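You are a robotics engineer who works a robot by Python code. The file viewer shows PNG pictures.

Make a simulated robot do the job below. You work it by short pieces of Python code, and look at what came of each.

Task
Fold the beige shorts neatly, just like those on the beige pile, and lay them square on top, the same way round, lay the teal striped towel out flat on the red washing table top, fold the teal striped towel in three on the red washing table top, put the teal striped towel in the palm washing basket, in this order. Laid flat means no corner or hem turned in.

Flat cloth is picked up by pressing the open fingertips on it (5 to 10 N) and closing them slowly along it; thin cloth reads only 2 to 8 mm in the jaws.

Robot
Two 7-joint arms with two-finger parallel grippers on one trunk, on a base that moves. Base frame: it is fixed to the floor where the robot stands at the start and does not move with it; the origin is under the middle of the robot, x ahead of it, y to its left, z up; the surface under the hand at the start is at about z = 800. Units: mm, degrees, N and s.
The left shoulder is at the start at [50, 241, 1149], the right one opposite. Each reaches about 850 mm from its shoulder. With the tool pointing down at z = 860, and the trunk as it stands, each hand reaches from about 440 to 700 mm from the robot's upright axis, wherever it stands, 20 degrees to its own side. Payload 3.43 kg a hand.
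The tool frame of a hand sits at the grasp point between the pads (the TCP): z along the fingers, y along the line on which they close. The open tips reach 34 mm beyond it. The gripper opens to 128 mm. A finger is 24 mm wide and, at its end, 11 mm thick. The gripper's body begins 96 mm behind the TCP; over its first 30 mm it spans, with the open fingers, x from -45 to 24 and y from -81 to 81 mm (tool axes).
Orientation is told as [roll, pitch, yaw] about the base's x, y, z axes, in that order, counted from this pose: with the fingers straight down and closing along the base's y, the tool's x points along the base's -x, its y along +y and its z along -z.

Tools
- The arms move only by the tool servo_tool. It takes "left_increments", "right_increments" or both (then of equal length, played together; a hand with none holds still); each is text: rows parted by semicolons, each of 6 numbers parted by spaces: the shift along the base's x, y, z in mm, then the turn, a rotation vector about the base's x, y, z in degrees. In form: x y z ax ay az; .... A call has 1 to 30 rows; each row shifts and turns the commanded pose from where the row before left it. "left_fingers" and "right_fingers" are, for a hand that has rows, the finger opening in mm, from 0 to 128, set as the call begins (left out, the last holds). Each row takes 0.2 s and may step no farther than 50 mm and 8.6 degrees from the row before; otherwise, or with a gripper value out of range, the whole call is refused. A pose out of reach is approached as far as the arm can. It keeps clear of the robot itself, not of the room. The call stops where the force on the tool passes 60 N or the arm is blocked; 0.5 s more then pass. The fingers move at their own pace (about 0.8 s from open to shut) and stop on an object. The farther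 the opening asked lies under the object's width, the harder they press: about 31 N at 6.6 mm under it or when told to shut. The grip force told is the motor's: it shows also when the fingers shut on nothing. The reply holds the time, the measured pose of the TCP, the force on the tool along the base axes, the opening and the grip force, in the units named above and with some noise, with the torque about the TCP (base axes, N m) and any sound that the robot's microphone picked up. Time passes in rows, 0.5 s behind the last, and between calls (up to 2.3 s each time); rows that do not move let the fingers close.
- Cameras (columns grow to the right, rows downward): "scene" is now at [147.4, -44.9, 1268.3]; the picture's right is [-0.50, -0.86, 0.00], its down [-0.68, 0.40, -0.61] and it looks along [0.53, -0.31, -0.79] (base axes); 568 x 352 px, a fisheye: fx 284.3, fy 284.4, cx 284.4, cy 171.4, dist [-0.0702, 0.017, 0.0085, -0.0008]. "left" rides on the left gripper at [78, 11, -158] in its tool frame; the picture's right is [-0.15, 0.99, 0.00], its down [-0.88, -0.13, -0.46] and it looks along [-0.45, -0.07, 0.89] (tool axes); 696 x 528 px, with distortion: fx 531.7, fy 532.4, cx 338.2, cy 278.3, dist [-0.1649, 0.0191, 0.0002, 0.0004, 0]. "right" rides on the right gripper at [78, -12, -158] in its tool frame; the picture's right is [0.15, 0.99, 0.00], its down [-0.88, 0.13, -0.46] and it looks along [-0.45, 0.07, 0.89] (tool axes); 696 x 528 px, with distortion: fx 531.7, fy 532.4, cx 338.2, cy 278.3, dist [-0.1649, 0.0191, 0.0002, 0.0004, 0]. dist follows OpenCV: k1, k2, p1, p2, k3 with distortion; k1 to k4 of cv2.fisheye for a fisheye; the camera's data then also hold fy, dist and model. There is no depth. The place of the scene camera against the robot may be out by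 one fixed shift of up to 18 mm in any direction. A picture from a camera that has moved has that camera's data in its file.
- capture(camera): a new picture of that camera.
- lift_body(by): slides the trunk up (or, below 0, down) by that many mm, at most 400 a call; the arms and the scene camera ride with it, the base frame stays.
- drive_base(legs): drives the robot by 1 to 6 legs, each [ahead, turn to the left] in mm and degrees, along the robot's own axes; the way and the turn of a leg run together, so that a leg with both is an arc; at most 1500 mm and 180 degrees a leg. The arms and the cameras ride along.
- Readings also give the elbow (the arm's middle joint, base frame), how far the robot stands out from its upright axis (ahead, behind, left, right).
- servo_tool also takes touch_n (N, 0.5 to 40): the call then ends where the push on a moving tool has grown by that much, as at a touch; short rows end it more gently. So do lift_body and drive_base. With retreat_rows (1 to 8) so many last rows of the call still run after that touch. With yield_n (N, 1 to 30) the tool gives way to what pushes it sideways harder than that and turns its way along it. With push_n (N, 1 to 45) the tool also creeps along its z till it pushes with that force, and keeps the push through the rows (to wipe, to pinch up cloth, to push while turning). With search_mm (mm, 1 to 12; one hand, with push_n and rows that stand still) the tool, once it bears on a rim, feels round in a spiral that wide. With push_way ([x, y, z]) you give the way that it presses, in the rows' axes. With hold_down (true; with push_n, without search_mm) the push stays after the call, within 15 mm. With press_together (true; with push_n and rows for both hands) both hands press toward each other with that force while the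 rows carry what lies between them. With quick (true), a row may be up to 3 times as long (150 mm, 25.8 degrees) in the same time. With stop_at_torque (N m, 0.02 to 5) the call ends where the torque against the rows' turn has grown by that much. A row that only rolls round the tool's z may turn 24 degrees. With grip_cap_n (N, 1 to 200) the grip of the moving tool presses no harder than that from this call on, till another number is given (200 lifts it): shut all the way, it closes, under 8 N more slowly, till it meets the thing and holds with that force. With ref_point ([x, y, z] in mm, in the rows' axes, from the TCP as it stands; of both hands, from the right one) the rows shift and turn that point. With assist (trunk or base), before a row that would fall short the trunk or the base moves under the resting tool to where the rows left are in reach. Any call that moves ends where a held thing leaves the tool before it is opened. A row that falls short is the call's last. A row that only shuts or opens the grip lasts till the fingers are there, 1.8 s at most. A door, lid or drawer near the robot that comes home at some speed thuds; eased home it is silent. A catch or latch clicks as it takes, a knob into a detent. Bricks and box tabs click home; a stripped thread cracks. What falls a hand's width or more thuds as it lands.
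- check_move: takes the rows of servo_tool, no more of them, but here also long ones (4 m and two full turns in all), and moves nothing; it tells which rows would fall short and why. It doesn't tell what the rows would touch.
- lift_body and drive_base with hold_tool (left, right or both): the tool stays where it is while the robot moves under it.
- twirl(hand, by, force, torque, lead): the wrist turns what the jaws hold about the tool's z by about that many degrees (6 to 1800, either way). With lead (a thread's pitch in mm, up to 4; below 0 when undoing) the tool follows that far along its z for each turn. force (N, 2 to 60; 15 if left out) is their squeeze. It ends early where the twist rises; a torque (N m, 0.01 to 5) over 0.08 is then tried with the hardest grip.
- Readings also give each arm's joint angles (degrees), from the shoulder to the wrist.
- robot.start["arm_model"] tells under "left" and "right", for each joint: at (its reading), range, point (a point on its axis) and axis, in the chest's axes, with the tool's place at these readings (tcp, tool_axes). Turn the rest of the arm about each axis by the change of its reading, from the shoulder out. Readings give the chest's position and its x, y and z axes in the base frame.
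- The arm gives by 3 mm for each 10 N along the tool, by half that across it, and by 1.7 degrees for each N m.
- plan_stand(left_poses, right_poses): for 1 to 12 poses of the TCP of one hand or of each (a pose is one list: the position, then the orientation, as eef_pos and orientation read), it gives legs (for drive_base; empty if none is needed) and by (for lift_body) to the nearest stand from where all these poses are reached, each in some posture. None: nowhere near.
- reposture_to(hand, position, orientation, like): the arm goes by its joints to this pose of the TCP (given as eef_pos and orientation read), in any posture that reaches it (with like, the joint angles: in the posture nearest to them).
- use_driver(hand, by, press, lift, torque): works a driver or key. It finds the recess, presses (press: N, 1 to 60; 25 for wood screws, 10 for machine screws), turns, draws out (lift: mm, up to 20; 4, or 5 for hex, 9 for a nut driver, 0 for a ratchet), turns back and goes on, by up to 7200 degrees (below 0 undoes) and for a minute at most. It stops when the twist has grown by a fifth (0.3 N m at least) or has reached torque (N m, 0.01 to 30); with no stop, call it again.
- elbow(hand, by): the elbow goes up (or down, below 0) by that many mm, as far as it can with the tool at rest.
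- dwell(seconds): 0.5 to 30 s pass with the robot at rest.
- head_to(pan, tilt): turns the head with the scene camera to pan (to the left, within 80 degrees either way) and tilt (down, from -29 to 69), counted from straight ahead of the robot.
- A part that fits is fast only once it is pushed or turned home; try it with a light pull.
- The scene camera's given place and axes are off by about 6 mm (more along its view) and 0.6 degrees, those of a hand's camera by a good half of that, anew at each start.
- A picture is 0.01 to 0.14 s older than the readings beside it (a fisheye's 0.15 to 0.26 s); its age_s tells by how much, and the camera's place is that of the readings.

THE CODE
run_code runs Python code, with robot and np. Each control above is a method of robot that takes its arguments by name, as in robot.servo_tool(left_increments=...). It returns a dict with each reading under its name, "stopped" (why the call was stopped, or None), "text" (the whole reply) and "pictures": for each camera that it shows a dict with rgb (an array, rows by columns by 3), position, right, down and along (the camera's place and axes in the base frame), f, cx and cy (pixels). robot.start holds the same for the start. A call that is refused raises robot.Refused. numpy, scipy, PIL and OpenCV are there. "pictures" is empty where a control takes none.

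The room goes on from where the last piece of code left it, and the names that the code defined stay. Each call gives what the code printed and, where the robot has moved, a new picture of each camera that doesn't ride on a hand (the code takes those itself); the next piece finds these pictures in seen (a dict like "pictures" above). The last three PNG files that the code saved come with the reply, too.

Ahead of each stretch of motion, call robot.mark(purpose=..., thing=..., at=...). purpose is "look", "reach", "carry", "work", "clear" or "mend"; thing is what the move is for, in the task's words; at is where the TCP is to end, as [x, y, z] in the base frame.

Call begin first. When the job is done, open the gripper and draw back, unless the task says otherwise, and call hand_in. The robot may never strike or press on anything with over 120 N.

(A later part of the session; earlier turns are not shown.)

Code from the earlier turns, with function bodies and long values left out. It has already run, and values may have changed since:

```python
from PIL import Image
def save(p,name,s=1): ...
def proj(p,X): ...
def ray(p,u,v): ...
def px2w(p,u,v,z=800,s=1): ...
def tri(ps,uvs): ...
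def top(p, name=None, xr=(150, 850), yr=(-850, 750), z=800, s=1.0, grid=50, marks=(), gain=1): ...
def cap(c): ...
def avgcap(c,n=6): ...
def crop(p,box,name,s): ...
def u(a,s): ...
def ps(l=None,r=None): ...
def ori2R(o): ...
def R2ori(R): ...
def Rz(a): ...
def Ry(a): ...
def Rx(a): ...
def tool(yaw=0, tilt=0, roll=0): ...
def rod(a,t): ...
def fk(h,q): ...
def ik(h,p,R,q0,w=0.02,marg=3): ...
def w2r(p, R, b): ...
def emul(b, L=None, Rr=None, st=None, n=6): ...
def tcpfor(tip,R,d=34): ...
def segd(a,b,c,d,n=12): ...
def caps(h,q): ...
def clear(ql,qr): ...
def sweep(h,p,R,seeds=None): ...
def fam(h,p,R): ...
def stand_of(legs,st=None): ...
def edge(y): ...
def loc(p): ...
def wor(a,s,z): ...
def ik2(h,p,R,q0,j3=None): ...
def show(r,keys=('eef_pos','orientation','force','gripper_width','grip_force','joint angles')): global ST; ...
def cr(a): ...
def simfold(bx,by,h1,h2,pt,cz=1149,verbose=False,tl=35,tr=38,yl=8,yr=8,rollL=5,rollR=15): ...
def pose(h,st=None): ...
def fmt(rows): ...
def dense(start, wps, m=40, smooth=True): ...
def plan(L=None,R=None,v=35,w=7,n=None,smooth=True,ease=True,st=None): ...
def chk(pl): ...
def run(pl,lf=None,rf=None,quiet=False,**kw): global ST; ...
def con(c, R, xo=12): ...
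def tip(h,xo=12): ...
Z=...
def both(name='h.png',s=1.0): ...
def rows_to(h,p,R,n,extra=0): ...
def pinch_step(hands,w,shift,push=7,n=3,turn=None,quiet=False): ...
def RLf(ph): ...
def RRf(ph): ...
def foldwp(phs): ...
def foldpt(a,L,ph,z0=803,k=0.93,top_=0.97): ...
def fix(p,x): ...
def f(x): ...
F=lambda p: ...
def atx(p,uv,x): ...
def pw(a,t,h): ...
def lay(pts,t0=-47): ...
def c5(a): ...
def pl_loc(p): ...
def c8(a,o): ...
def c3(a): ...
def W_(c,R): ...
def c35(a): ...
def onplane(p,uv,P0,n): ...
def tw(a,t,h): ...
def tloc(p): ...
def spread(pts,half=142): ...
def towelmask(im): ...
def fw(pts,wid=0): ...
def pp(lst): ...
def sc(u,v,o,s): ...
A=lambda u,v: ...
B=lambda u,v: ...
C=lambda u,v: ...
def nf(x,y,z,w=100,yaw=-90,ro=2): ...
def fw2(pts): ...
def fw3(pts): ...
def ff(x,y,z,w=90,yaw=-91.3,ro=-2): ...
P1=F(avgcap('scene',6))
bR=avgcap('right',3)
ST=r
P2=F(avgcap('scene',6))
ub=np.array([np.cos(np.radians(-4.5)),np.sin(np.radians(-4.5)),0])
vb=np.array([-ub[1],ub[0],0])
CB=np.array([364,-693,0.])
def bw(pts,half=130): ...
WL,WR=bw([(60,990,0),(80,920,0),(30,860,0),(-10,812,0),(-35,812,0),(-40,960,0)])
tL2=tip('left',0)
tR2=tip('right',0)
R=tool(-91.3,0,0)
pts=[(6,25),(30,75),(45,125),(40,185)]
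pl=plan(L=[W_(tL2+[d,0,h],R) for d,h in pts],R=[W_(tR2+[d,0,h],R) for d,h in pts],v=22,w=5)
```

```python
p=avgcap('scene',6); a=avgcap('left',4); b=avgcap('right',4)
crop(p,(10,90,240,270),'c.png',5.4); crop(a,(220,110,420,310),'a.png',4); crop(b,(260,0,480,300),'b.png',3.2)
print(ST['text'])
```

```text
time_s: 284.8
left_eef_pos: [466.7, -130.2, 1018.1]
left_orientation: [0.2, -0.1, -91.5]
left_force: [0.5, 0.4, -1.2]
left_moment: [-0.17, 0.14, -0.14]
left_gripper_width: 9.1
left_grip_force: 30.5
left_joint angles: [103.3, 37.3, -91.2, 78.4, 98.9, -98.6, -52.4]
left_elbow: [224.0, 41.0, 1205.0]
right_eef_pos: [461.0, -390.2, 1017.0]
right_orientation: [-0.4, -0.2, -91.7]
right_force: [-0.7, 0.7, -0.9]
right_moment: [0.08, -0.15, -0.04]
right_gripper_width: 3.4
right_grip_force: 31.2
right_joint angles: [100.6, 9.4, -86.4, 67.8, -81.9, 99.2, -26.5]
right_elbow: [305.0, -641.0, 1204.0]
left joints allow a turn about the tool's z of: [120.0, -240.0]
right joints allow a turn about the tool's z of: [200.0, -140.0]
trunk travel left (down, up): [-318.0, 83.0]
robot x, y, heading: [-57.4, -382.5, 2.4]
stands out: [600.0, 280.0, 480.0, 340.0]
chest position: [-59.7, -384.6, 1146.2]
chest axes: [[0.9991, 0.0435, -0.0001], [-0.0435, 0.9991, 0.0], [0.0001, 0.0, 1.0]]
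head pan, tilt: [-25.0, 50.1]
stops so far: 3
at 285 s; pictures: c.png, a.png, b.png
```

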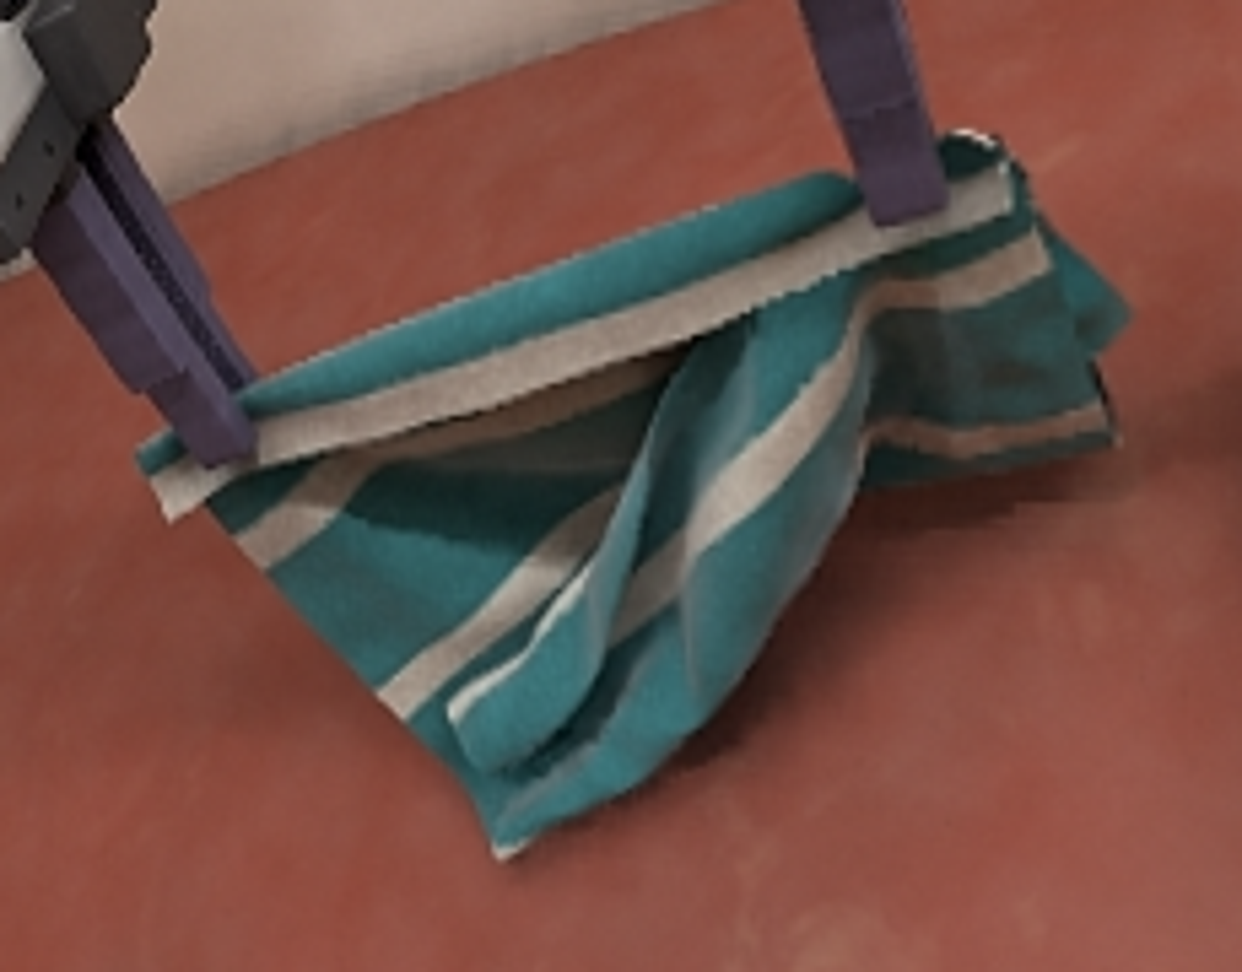

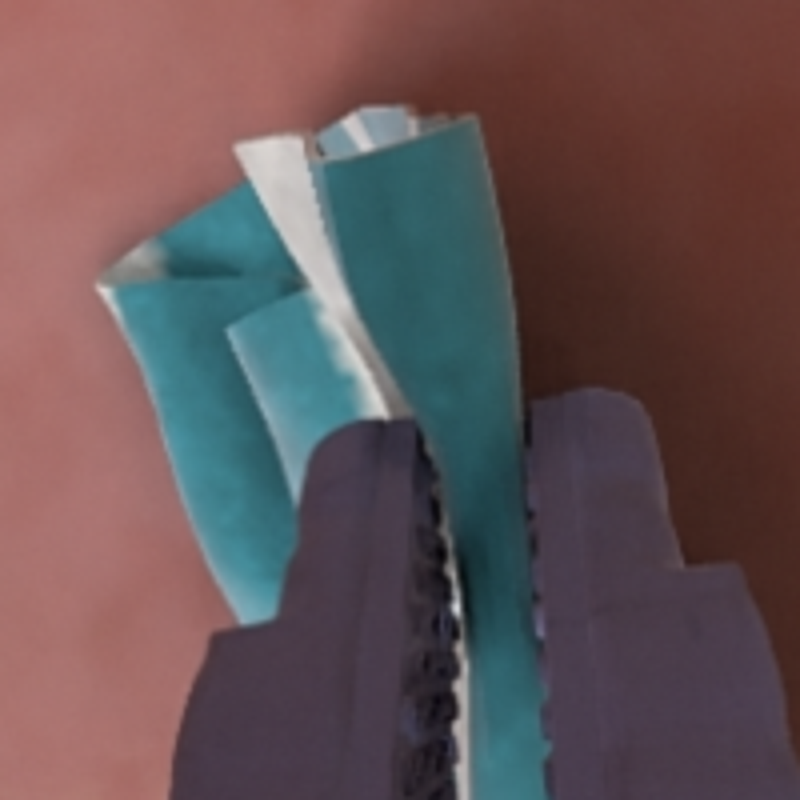

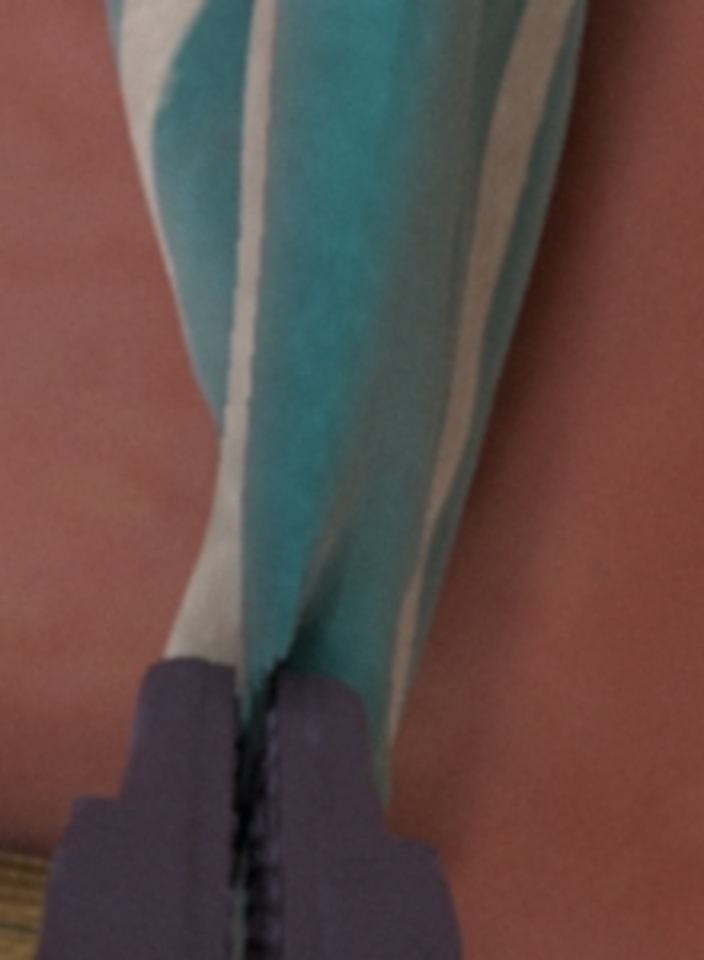

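```python
import linecache
ks=[k for k in linecache.cache if k.startswith('<')]
print(len(ks),ks[:5],ks[-3:])
src={k:''.join(linecache.cache[k][2]) for k in ks if len(linecache.cache[k])==4}
for k,s in src.items():
    if 'pinch_step(' in s or 'push_n' in s:
        print('-----',k); print('\n'.join(l for l in s.split('\n') if any(t in l for t in ('pinch_step','push_n','lf=','rf=','grip_cap','mark('))))
```

```text
0 [] []
at 285 s; pictures: none, as the robot has not moved
```

```python
print(run.__code__.co_filename, fw.__code__.co_filename, bw.__code__.co_filename)
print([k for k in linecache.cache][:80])
```

```text
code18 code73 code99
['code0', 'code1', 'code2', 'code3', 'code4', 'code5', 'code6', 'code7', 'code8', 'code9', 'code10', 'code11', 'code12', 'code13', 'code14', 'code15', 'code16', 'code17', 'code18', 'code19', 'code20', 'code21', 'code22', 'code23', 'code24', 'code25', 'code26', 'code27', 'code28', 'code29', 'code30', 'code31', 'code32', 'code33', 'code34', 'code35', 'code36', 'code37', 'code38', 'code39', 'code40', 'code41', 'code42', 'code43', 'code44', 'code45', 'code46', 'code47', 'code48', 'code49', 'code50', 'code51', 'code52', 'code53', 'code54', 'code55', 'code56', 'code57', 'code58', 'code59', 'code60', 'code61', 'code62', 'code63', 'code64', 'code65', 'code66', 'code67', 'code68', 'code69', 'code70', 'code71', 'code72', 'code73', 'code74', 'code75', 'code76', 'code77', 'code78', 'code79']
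at 285 s; pictures: none, as the robot has not moved
```

```python
src={k:''.join(linecache.cache[k][2]) for k in linecache.cache if k.startswith('code') and len(linecache.cache[k])==4}
for k,s in src.items():
    n=int(k[4:])
    if 17<=n<=72 and ('run(' in s or 'drive_base' in s or 'lift_body' in s):
        L=[l.strip()[:230] for l in s.split('\n') if any(t in l for t in ('pinch_step(','push_n','lf=','rf=','grip_cap','mark(','drive_base','lift_body'))]
        print('--',k,' | '.join(L))
```

```text
-- code17 r=robot.drive_base(legs=legs); show(r)
-- code18 def run(pl,lf=None,rf=None,quiet=False,**kw):
-- code19 robot.mark(purpose='reach',thing='beige shorts',at=pR.round().tolist()) | robot.mark(purpose='reach',thing='beige shorts',at=pL.round().tolist()) | if chk(pl): run(pl,lf=54,rf=54)
-- code20 robot.mark(purpose='reach',thing='beige shorts',at=con(cL,RL).round().tolist()) | run({'left':Z(5),'right':Z(5)},push_n=6,push_way=[0,0,-1])
-- code21 robot.mark(purpose='reach',thing='beige shorts',at=[401,196,834]) | run(pl,push_n=7,push_way=[0,0,-1]); print(tip('left'),tip('right')); both()
-- code22 robot.mark(purpose='work',thing='beige shorts',at=[401,172,835]) | def pinch_step(hands,w,shift,push=7,n=3,turn=None,quiet=False): | return run(pl,lf=w if 'left' in hands else None,rf=w if 'right' in hands else None,push_n=push,push_way=[0,0,-1],quiet=quiet) | pinch_step(['left','right'],38,-8,turn=[-0.8,0,0]); a1=both('h1.png') | pinch_step(['left','right'],22,-8); a2=both('h2.png')
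-- code24 robot.mark(purpose='work',thing='beige shorts',at=WL[-1][0].round().tolist())
-- code25 robot.mark(purpose='work',thing='beige shorts',at=pose('left')[0].round().tolist()) | r=robot.drive_base(legs=[[0,-39]],hold_tool='both'); show(r); print(r['left_elbow'],r['right_elbow'])
-- code26 robot.mark(purpose='work',thing='beige shorts',at=WL[-1][0].round().tolist())
-- code28 robot.mark(purpose='work',thing='beige shorts',at=WL[-1][0].round().tolist())
-- code29 robot.mark(purpose='work',thing='beige shorts',at=WL[-1][0].round().tolist()) | robot.mark(purpose='clear',thing='beige shorts',at=WL[-1][0].round().tolist()) | run({'left':Z(2),'right':Z(2)},lf=30,rf=30)
-- code30 robot.mark(purpose='clear',thing='beige shorts',at=WL[-1][0].round().tolist()) | run(pl,lf=50,rf=50)
-- code31 robot.mark(purpose='reach',thing='beige shorts',at=pL.round().tolist()) | r=robot.drive_base(legs=[[0,-26]],hold_tool='right'); show(r) | run(pl,lf=92,rf=92)
-- code32 robot.mark(purpose='reach',thing='beige shorts',at=pL.round().tolist()) | run({'left':Z(7),'right':Z(7)},push_n=8,push_way=[0,0,-1]); print(tip('left'),tip('right')); both('h1.png') | robot.mark(purpose='work',thing='beige shorts',at=pose('left')[0].round().tolist()) | pinch_step(['left','right'],72,0,push=8,n=2); pinch_step(['left','right'],52,0,push=8,n=2); both('h2.png')
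-- code34 robot.mark(purpose='work',thing='beige shorts',at=WL[-1][0].round().tolist())
-- code36 robot.mark(purpose='carry',thing='beige shorts',at=[605,605,1149]) | r=robot.drive_base(legs=legs); show(r)
-- code38 robot.mark(purpose='carry',thing='beige shorts',at=WL[-1][0].round().tolist())
-- code39 robot.mark(purpose='carry',thing='beige shorts',at=WL[-1][0].round().tolist())
-- code41 robot.mark(purpose='carry',thing='beige shorts',at=WL[-1][0].round().tolist()) | robot.mark(purpose='clear',thing='beige shorts',at=(pl_-50*Rl_[:,2]).round().tolist()) | run({'left':up,'right':up},lf=26,rf=26); both('h1.png')
-- code42 robot.mark(purpose='clear',thing='beige shorts',at=WL[-1][0].round().tolist()) | run(pl,lf=100,rf=100)
-- code43 
-- code44 robot.mark(purpose='reach',thing='teal striped towel',at=[480,-280,1090]) | r=robot.drive_base(legs=legs); show(r)
-- code46 robot.mark(purpose='mend',thing='teal striped towel',at=[480,-300,1090]) | r=robot.drive_base(legs=legs); show(r) | robot.mark(purpose='reach',thing='teal striped towel',at=[480,-320,1090]) | r=robot.drive_base(legs=legs); show(r)
-- code47 robot.mark(purpose='reach',thing='teal striped towel',at=[570,-670,980]) | r=robot.drive_base(legs=[[44,0]]); show(r) | run(pl,lf=100,rf=128)
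-- code49 robot.mark(purpose='reach',thing='teal striped towel',at=con(cB,RB).round().tolist()) | r=robot.drive_base(legs=[[20,7.5]]); show(r) | run(pl,rf=36)
-- code50 robot.mark(purpose='reach',thing='teal striped towel',at=WR[-1][0].round().tolist()) | run(pl,rf=31)
-- code52 robot.mark(purpose='mend',thing='teal striped towel',at=WR[-1][0].round().tolist()) | run(pl,rf=37); print(tip('right'))
-- code53 run(pl,rf=37); print(tip('right'))
-- code54 robot.mark(purpose='reach',thing='teal striped towel',at=(pose('right')[0]+[14,4,-8]).round().tolist()) | run({'right':rows},push_n=5,push_way=[0,0,-1]); print(tip('right')) | pinch_step(['right'],20,7,push=5,n=2); pinch_step(['right'],0,7,push=5,n=3)
-- code55 robot.mark(purpose='reach',thing='teal striped towel',at=pA.round().tolist()) | run(pl,lf=44)
-- code56 robot.mark(purpose='reach',thing='teal striped towel',at=pA.round().tolist()) | run(pl,quiet=True); run({'left':Z(6)},push_n=6,push_way=[0,0,-1]); print(tip('left')); a0=cap('left') | pinch_step(['left'],24,-9,push=6,n=2,quiet=True); a1=cap('left'); pinch_step(['left'],0,-10,push=6,n=3); a2=cap('left')
-- code57 robot.mark(purpose='work',thing='teal striped towel',at=WL[-1][0].round().tolist())
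-- code58 robot.mark(purpose='work',thing='teal striped towel',at=WL[-1][0].round().tolist()) | run(pl,lf=0)
-- code61 robot.mark(purpose='work',thing='teal striped towel',at=spread([(330,237,30)])[0][0][0].round().tolist()) | r=robot.drive_base(legs=[[15,6.3]]); show(r)
-- code62 
-- code63 r=robot.drive_base(legs=[[-130,0]],hold_tool='both'); show(r) | def spread(pts,half=142): | robot.mark(purpose='work',thing='teal striped towel',at=WL[-1][0].round().tolist())
-- code64 robot.mark(purpose='work',thing='teal striped towel',at=WL[-1][0].round().tolist())
-- code65 robot.mark(purpose='clear',thing='teal striped towel',at=(pose('left')[0]+[0,40,130]).round().tolist()) | run({'left':Z(2),'right':Z(2)},lf=44,rf=44,quiet=True); both('h1.png')
-- code66 robot.mark(purpose='reach',thing='teal striped towel',at=pL.round().tolist()) | run(pl,rf=12,quiet=True) | run({'left':Z(7),'right':Z(7)},push_n=6,push_way=[0,0,-1]); print(tip('left'),tip('right')); both('h1.png') | robot.mark(purpose='work',thing='teal striped towel',at=(pose('left')[0]+[50,-2,0]).round().tolist()) | run({'left':rows,'right':Z(7)},push_n=6,push_way=[0,0,-1]); both(); S13=avgcap('scene',4); crop(S13,(130,70,380,290),'c.png',4.5)
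-- code67 robot.mark(purpose='reach',thing='teal striped towel',at=pL.round().tolist()) | run({'left':Z(6)},push_n=5,push_way=[0,0,-1]); print(tip('left'),tip('right')); both('h1.png') | robot.mark(purpose='work',thing='teal striped towel',at=(pose('left')[0]+[50,-12,0]).round().tolist()) | run({'left':rows},push_n=5,push_way=[0,0,-1]); both(); S13=avgcap('scene',4); crop(S13,(130,70,380,290),'c.png',4.5)
-- code68 robot.mark(purpose='clear',thing='teal striped towel',at=WL[-1][0].round().tolist()) | run(pl,lf=44,rf=44); Lq,Rq=both(); S14=avgcap('scene',8); crop(S14,(130,70,380,290),'c.png',4.5)
-- code70 robot.mark(purpose='work',thing='teal striped towel',at=pL.round().tolist()) | run(pl,lf=13,quiet=True); run({'left':Z(6)},push_n=5,push_way=[0,0,-1],quiet=True); a0=cap('left') | pinch_step(['left'],34,0,push=5,n=3); a1=cap('left') | robot.mark(purpose='clear',thing='teal striped towel',at=(pL+[0,0,45]).round().tolist())
-- code72 robot.mark(purpose='reach',thing='teal striped towel',at=pL.round().tolist()) | run(pl,lf=40,rf=40,quiet=True); run({'left':Z(6),'right':Z(6)},push_n=6,push_way=[0,0,-1]); both('h1.png') | robot.mark(purpose='work',thing='teal striped towel',at=(pL+[18,0,-5]).round().tolist()) | pinch_step(['left','right'],21,9,push=6,n=2,quiet=True); both('h2.png'); pinch_step(['left','right'],0,9,push=6,n=3); both(); print(tip('left'),tip('right'))
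at 285 s; pictures: none, as the robot has not moved
```

```python
R=tool(-91.3,0,0)
pts=[(420,940),(360,875),(312,822)]
pl=plan(L=[W_([x+3,-130,z],R) for x,z in pts],R=[W_([x-3,-390,z],R) for x,z in pts],v=22,w=5)
robot.mark(purpose='mend',thing='teal striped towel',at=[312,-260,856])
if chk(pl):
    r=run(pl)
    r=robot.head_to(pan=12,tilt=50); ST=r
    a,b=both(); p=avgcap('scene',3); crop(p,(130,100,420,320),'c.png',4); print(tip('left',0),tip('right',0))
```

```text
check: 12 rows: every row is in reach
t 288.0 stopped: None base [-57.4, -382.5, 2.4] chest [-59.8, -384.6, 1145.9]
  left eef_pos=[314.3, -130.8, 855.5] orientation=[-0.1, 0.2, -91.5] force=[-0.2, 1.3, 1.0] gripper_width=9.1 grip_force=30.8 joint angles=[89.7, 57.3, -100.5, 120.0, 84.4, -81.0, -30.8]
  right eef_pos=[309.2, -390.0, 856.5] orientation=[0.0, 0.1, -91.3] force=[-0.3, -0.1, 0.5] gripper_width=3.4 grip_force=30.8 joint angles=[86.3, 18.4, -96.1, 108.2, -95.6, 84.1, 4.0]
   ["left joints allow a turn about the tool's z of: [140.0, -200.0]", "right joints allow a turn about the tool's z of: [170.0, -170.0]", 'stops so far: 3']
[ 314.6 -130.7  821.7] [ 309.4 -389.9  822.5]
at 290 s; pictures: scene, h.png, c.png
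```

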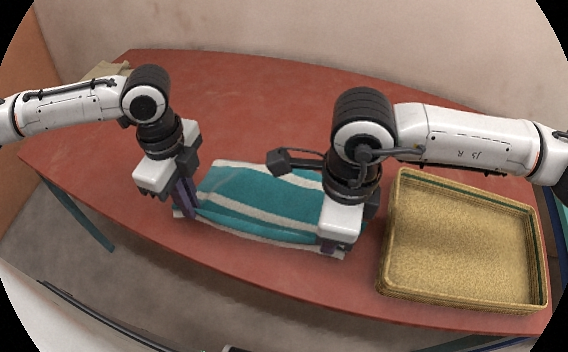

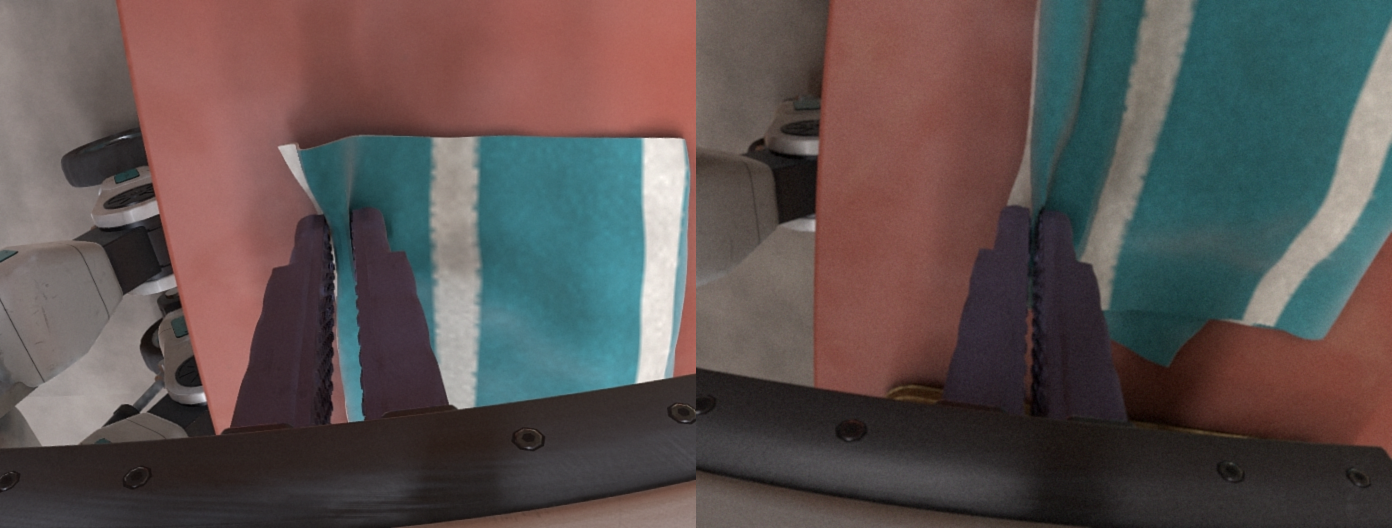

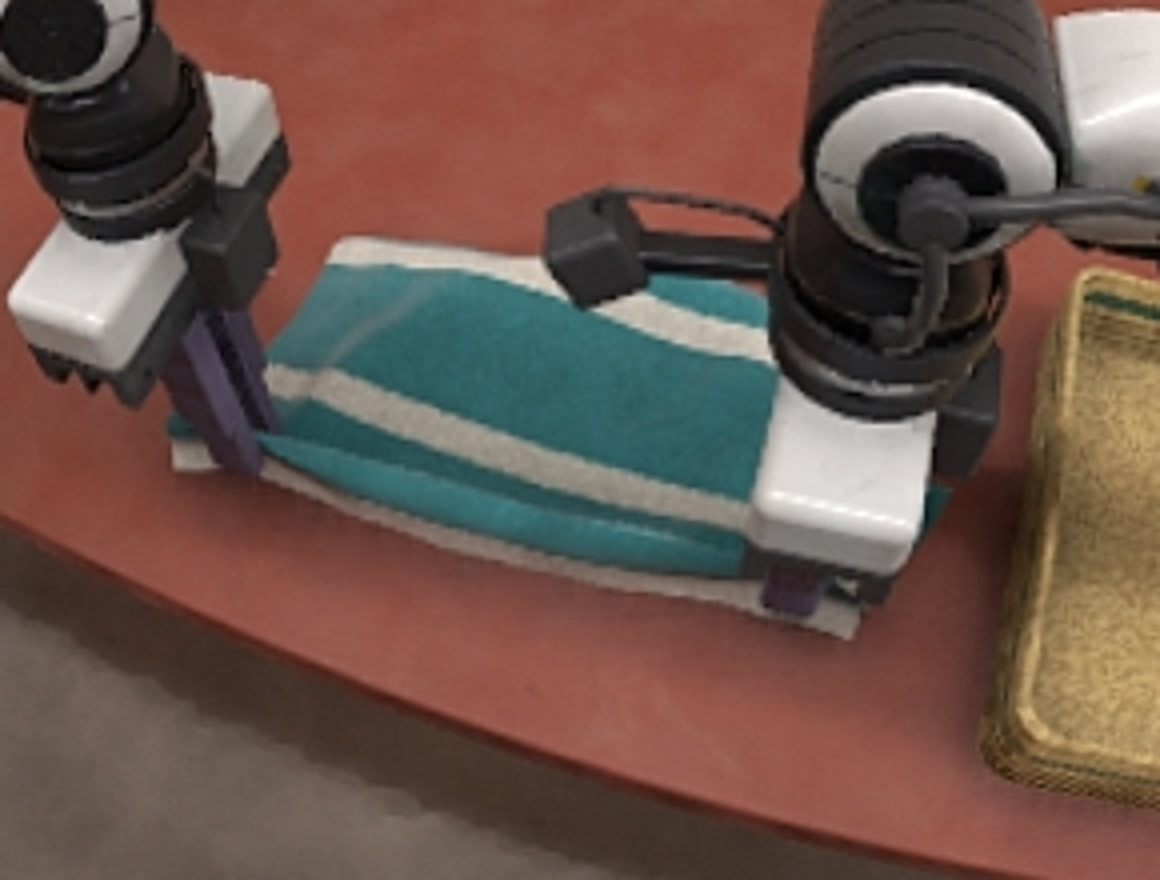

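```python
R=tool(-91.3,0,0)
pl=plan(L=[W_([308,-130,822],R),W_([296,-118,856],R)],R=[W_([303,-390,822],R),W_([290,-404,856],R)],v=12,w=5)
pl={h:np.vstack([Z(2),v]) for h,v in pl.items()}
r=run(pl,lf=44,rf=44)
a,b=both(); p=avgcap('scene',3); crop(p,(130,100,420,320),'c.png',4); print(tip('left',0),tip('right',0))
top(a,'c1.png',xr=(230,420),yr=(-200,-60),s=4,grid=20,z=804); top(b,'d1.png',xr=(230,420),yr=(-470,-330),s=4,grid=20,z=804,gain=1.3)
Image.fromarray(np.hstack([np.array(Image.open('c1.png')),np.array(Image.open('d1.png'))])).save('e.png')
for n in ('h.png','c.png','e.png'): Image.open(n).copy().save(n)
```

```text
t 292.3 stopped: None base [-57.4, -382.5, 2.4] chest [-59.7, -384.7, 1148.9]
  left eef_pos=[296.3, -117.9, 890.1] orientation=[-0.1, 0.2, -91.2] force=[0.5, 0.2, 0.7] gripper_width=44.2 grip_force=0.0 joint angles=[92.9, 62.2, -98.0, 124.7, 88.0, -85.0, -31.1]
  right eef_pos=[290.4, -404.5, 889.8] orientation=[0.0, 0.1, -91.3] force=[-0.3, -0.2, -1.1] gripper_width=43.4 grip_force=0.0 joint angles=[89.6, 21.4, -94.0, 114.6, -92.1, 86.3, 7.0]
   ["left joints allow a turn about the tool's z of: [140.0, -200.0]", "right joints allow a turn about the tool's z of: [160.0, -180.0]", 'stops so far: 3']
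[ 296.2 -117.8  856.1] [ 290.4 -404.4  855.8]
at 292 s; pictures: scene, h.png, c.png, e.png
```

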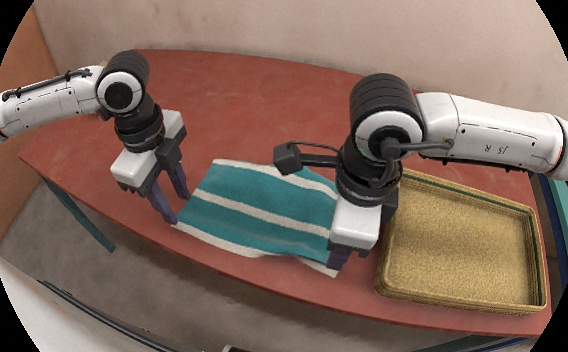

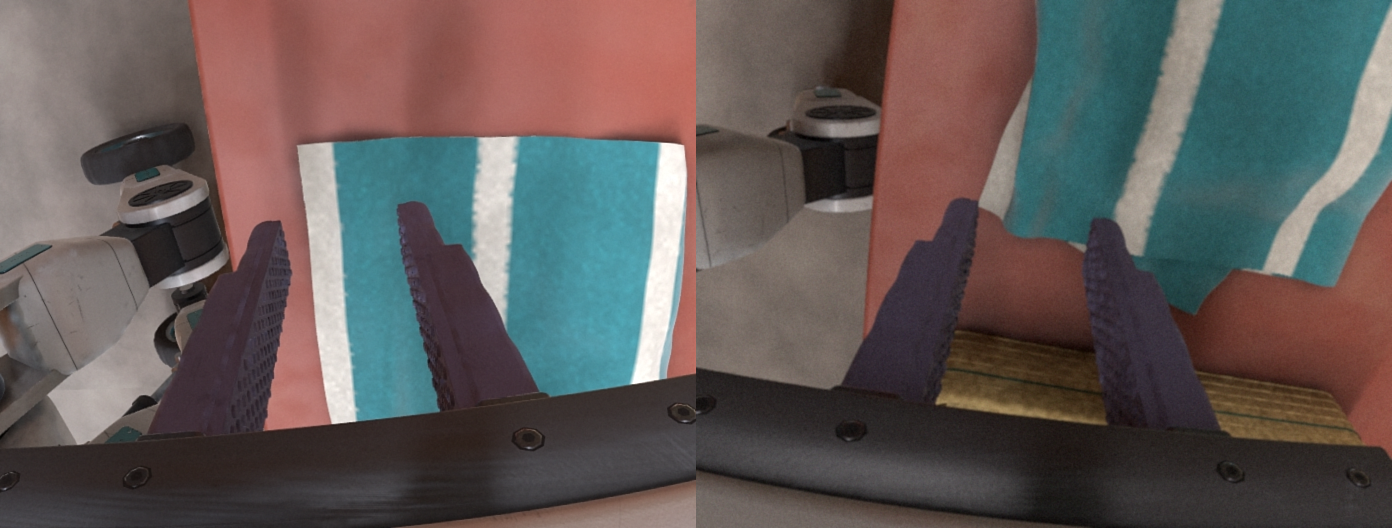

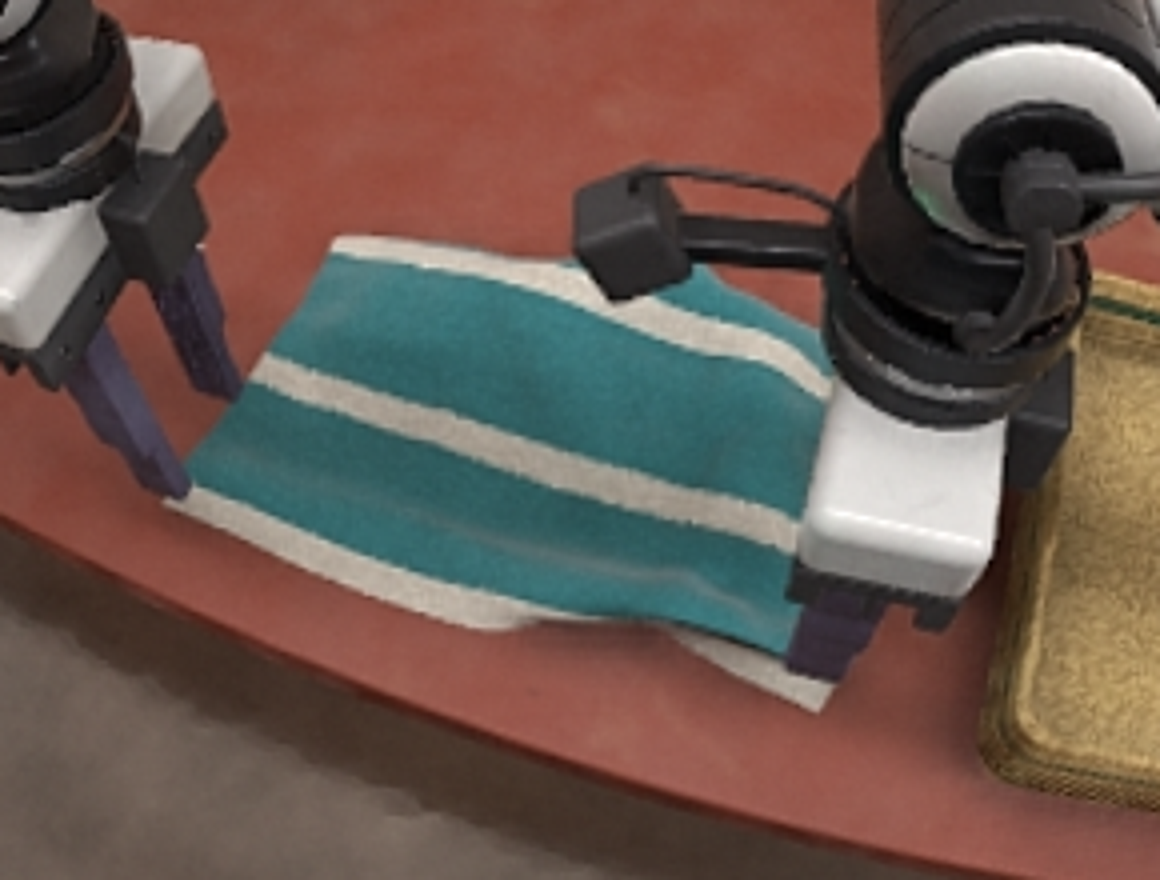

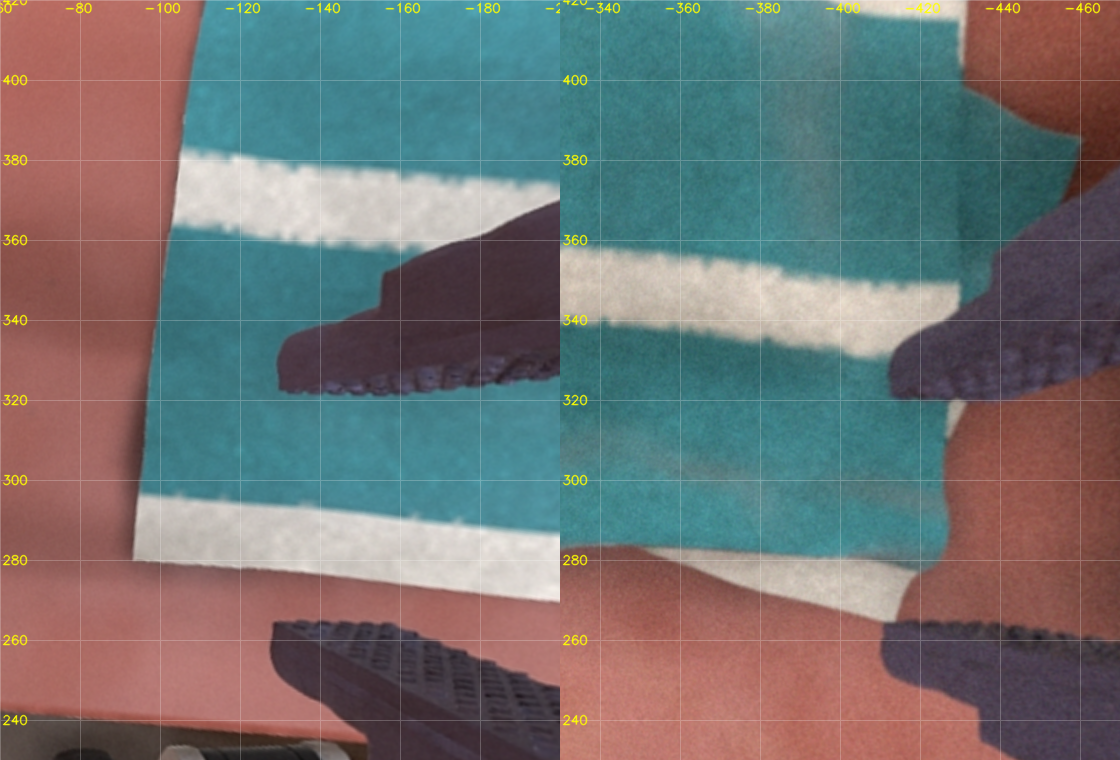

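```python
RL=tool(-94,0,1.8); RR=tool(-94,0,3)
pl=plan(L=[W_([295,-111,825],RL),W_([295,-111,806],RL)],R=[W_([276,-402,826],RR),W_([266,-401,808],RR)],v=10,w=4)
robot.mark(purpose='mend',thing='teal striped towel',at=[290,-256,835])
if chk(pl):
    r=run(pl,lf=36,rf=36,quiet=True)
    r=run({'left':Z(6),'right':Z(6)},push_n=6,push_way=[0,0,-1])
    print(tip('left',0),tip('right',0))
    a,b=both(); p=avgcap('scene',3); crop(p,(130,100,420,320),'c.png',4); crop(b,(220,100,460,340),'b.png',4)
```

```text
check: 7 rows: every row is in reach
t 295.6 stopped: None base [-57.4, -382.5, 2.4] chest [-60.3, -384.8, 1149.0]
  left eef_pos=[293.7, -110.5, 836.1] orientation=[1.8, -0.1, -93.9] force=[-1.4, 2.1, 6.2] gripper_width=36.1 grip_force=0.0 joint angles=[85.8, 63.7, -101.3, 124.8, 78.3, -77.6, -33.9]
  right eef_pos=[263.5, -400.4, 835.5] orientation=[3.3, -0.1, -93.7] force=[-0.7, 0.6, 6.4] gripper_width=35.6 grip_force=0.0 joint angles=[84.5, 18.8, -100.4, 118.9, -103.7, 83.0, 17.9]
   ["left joints allow a turn about the tool's z of: [140.0, -200.0]", "right joints allow a turn about the tool's z of: [170.0, -190.0]", 'stops so far: 3']
[ 294.8 -110.6  802.1] [ 265.4 -400.6  801.6]
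at 296 s; pictures: scene, h.png, c.png, b.png
```

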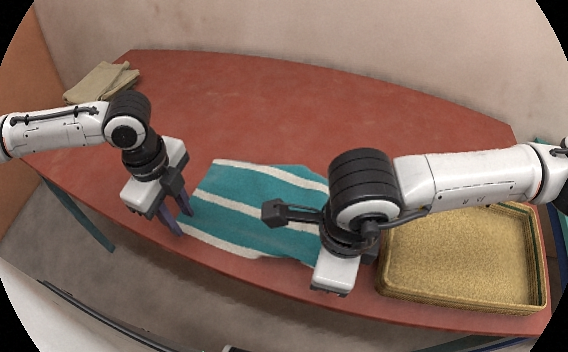

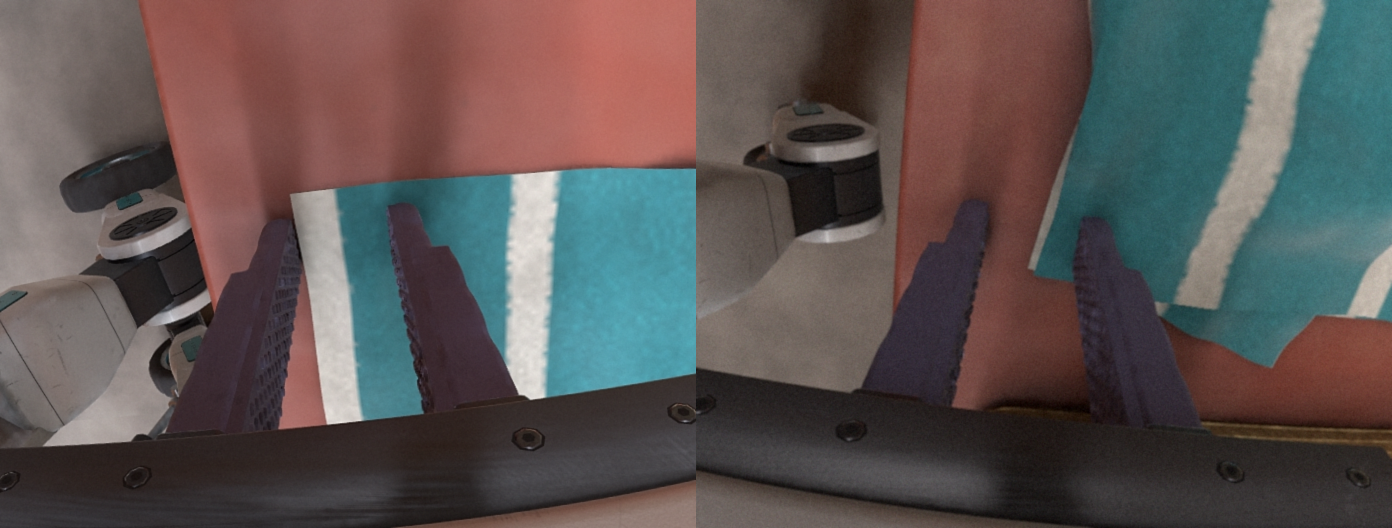

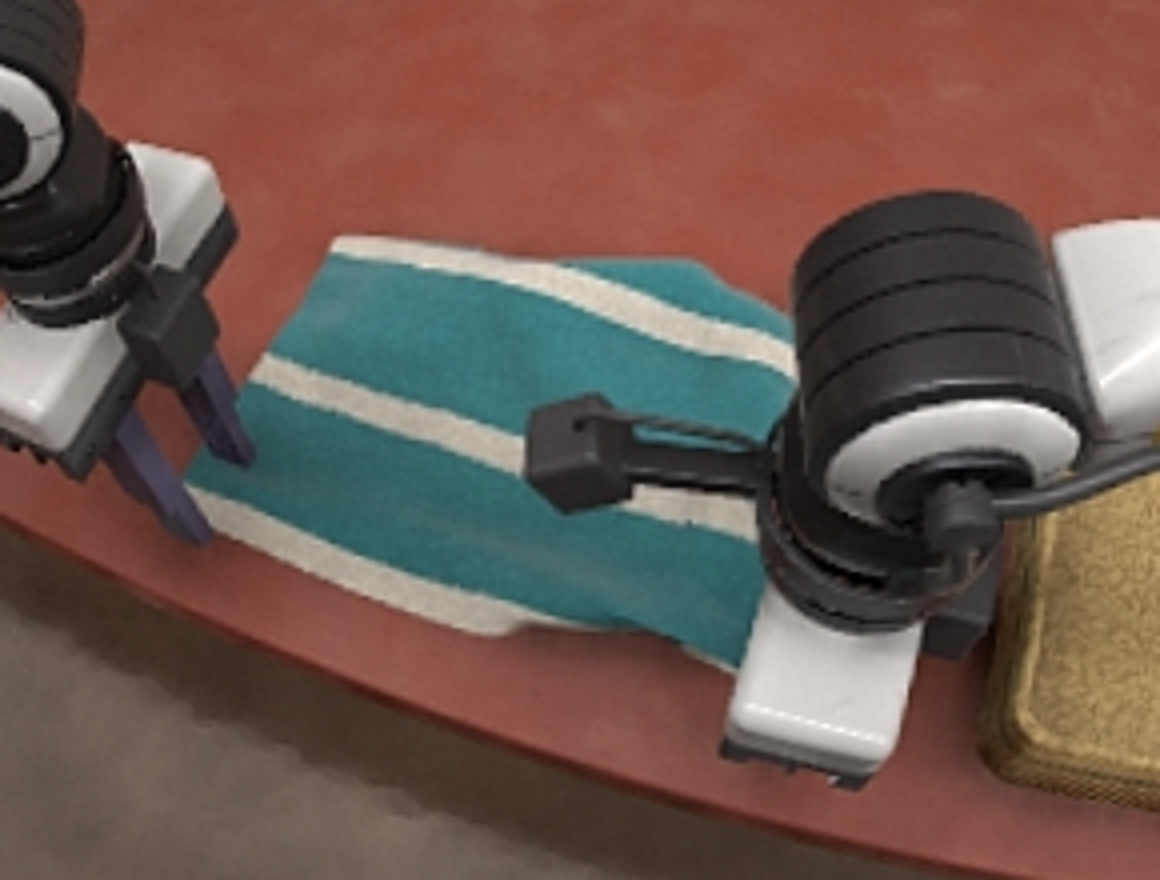

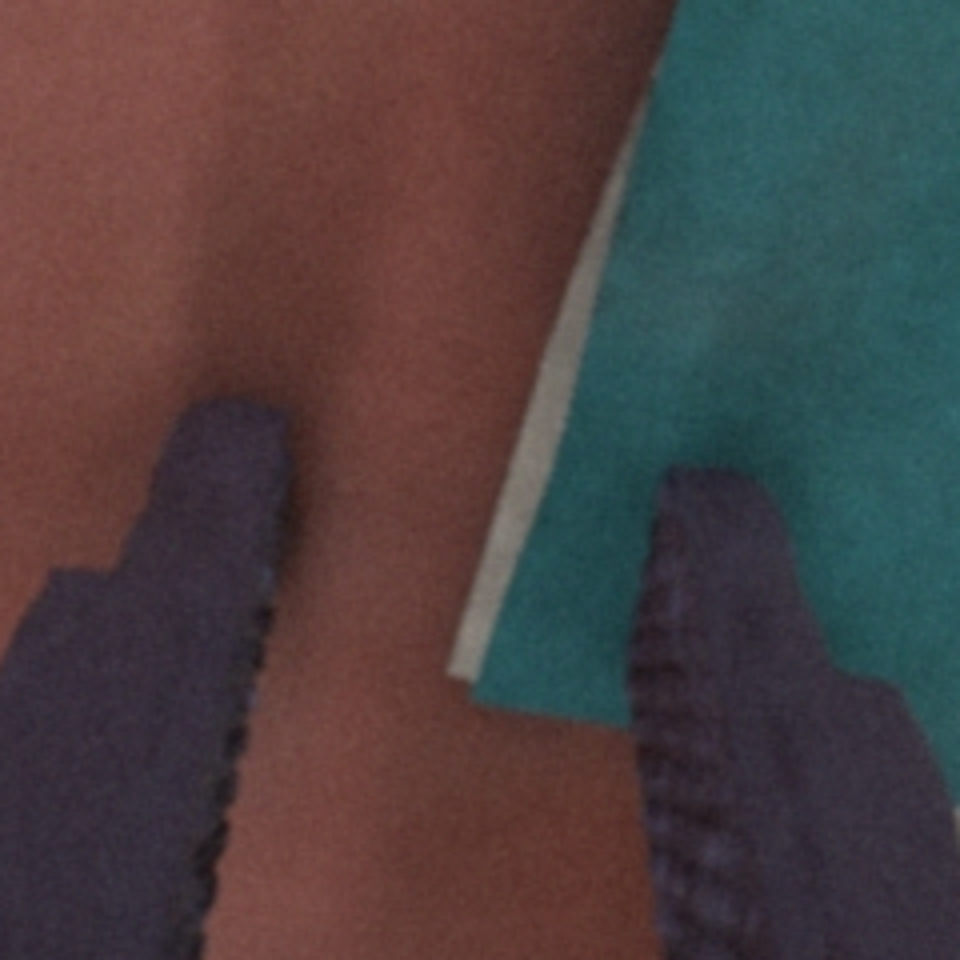

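```python
r=pinch_step(['left'],19,8,push=6,n=2,quiet=True)
r=pinch_step(['left'],0,8,push=6,n=3)
RR=tool(-94,0,-3)
pl=plan(R=[W_([266,-400,824],tool(-94,0,0)),W_([246,-400,826],RR)],v=12,w=4)
r=run(pl)
a,b=both(); p=avgcap('scene',3); crop(b,(220,100,460,340),'b.png',4)
top(b,'d1.png',xr=(210,340),yr=(-460,-330),s=6,grid=10,z=802,gain=1.3); print(tip('left',0),tip('right',0))
```

```text
t 297.3 stopped: None base [-57.4, -382.5, 2.4] chest [-60.5, -384.8, 1149.0]
  left eef_pos=[310.1, -111.7, 836.5] orientation=[2.1, 0.0, -94.0] force=[0.0, 3.6, 8.1] gripper_width=3.4 grip_force=17.0 joint angles=[85.7, 61.7, -100.6, 121.5, 79.0, -77.6, -35.3]
  right eef_pos=[263.4, -400.4, 835.5] orientation=[3.3, -0.1, -93.7] force=[-0.6, 0.4, 5.8] gripper_width=35.6 grip_force=0.6 joint angles=[84.5, 18.8, -100.4, 118.9, -103.7, 83.0, 17.9]
   ["left joints allow a turn about the tool's z of: [130.0, -210.0]", 'stops so far: 3']
t 299.4 stopped: None base [-57.4, -382.5, 2.4] chest [-60.2, -384.8, 1148.9]
  left eef_pos=[310.7, -111.7, 836.4] orientation=[1.8, -0.1, -94.0] force=[-0.3, 1.4, 6.3] gripper_width=2.1 grip_force=30.5 joint angles=[85.8, 61.6, -100.6, 121.2, 79.4, -77.7, -35.6]
  right eef_pos=[247.8, -400.0, 858.3] orientation=[-3.0, 0.1, -94.2] force=[0.1, 0.3, 0.1] gripper_width=35.6 grip_force=0.1 joint angles=[85.2, 20.0, -96.3, 118.5, -94.9, 84.3, 15.6]
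   ["right joints allow a turn about the tool's z of: [160.0, -180.0]", 'stops so far: 3']
[ 311.8 -111.8  802.4] [ 246.  -399.8  824.3]
at 299 s; pictures: scene, h.png, b.png, d1.png
```

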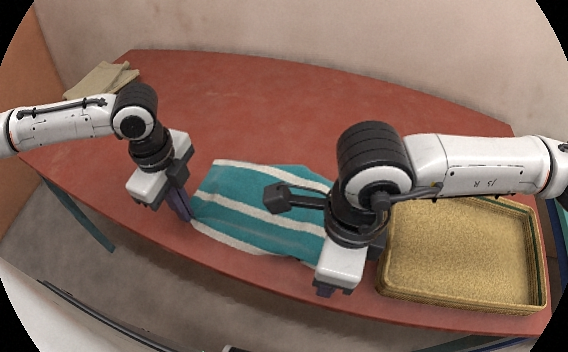

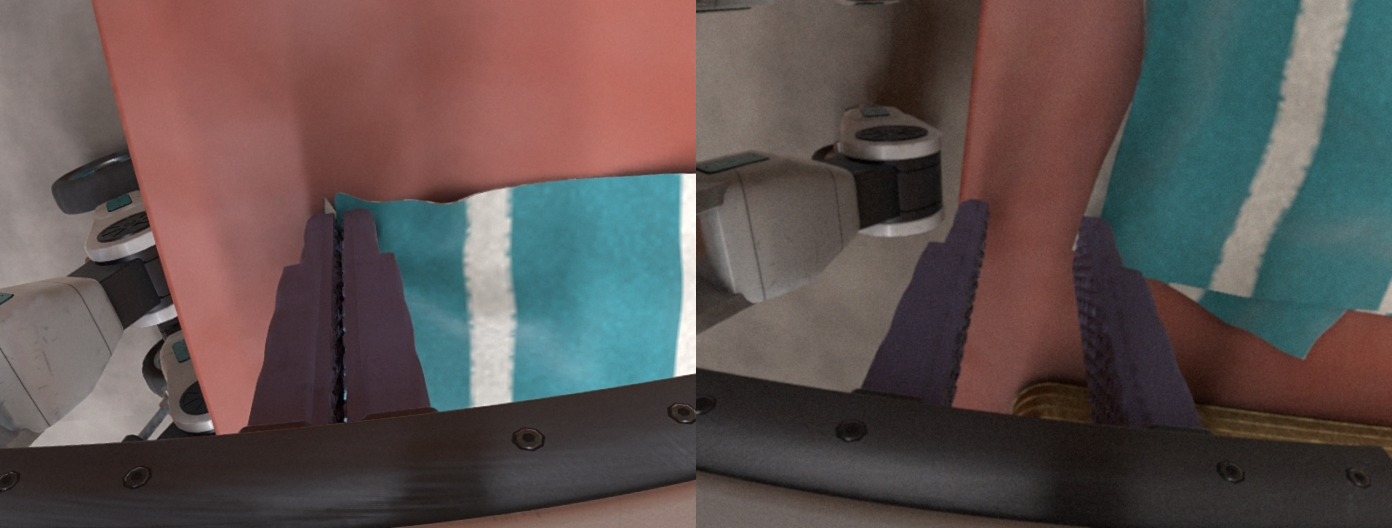

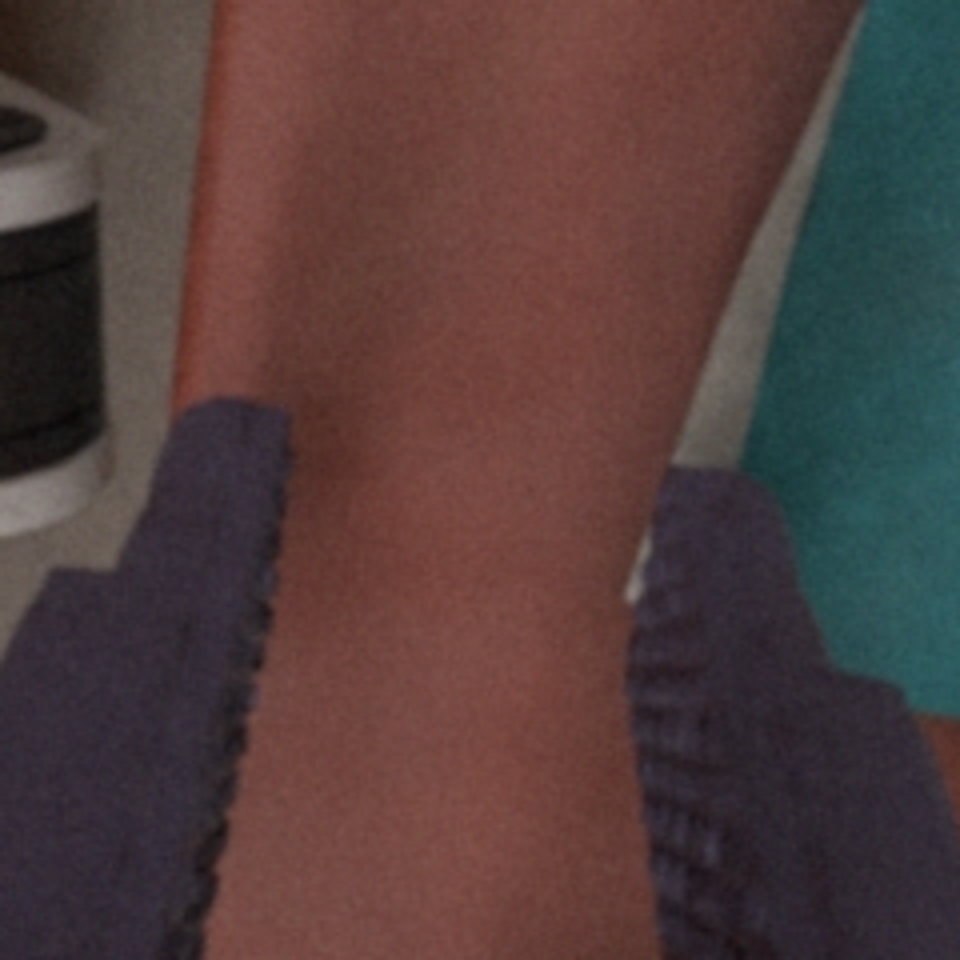

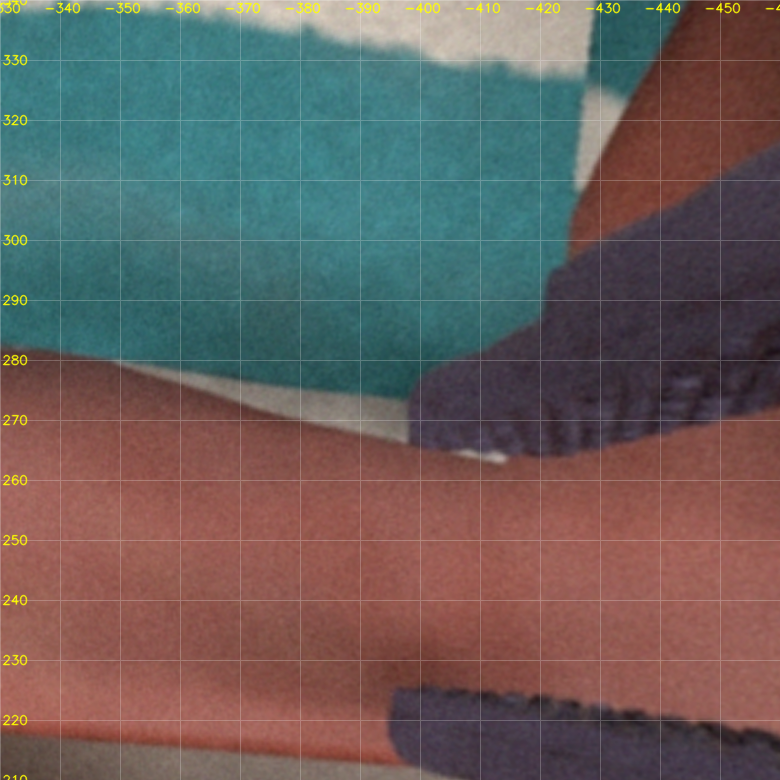

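```python
RR=tool(-94,0,-2.5)
pl=plan(R=[W_([245.5,-403,807],RR)],v=10,w=4); r=run(pl,quiet=True)
r=run({'right':Z(5)},push_n=5,push_way=[0,0,-1],quiet=True); print(tip('right',0))
rows=np.zeros((4,6)); rows[:,0]=[-5,-8,-8,-5]
r=run({'right':rows},push_n=5,push_way=[0,0,-1]); print(tip('right',0))
a,b=both()
top(b,'d1.png',xr=(210,340),yr=(-460,-330),s=6,grid=10,z=802,gain=1.3)
```

```text
[ 245.6 -402.8  803.6]
t 302.6 stopped: None base [-57.4, -382.5, 2.4] chest [-60.4, -384.8, 1149.0]
  left eef_pos=[310.6, -111.8, 836.4] orientation=[1.8, -0.1, -94.0] force=[-0.3, 1.4, 6.1] gripper_width=2.1 grip_force=31.1 joint angles=[85.7, 61.6, -100.6, 121.2, 79.4, -77.7, -35.6]
  right eef_pos=[222.5, -402.5, 837.6] orientation=[-1.9, 0.4, -93.7] force=[1.8, 0.3, 5.9] gripper_width=35.9 grip_force=0.6 joint angles=[82.7, 19.4, -99.1, 123.0, -100.5, 83.2, 20.8]
   ["right joints allow a turn about the tool's z of: [160.0, -190.0]", 'stops so far: 3']
[ 221.4 -402.2  803.6]
at 303 s; pictures: scene, h.png, d1.png
```

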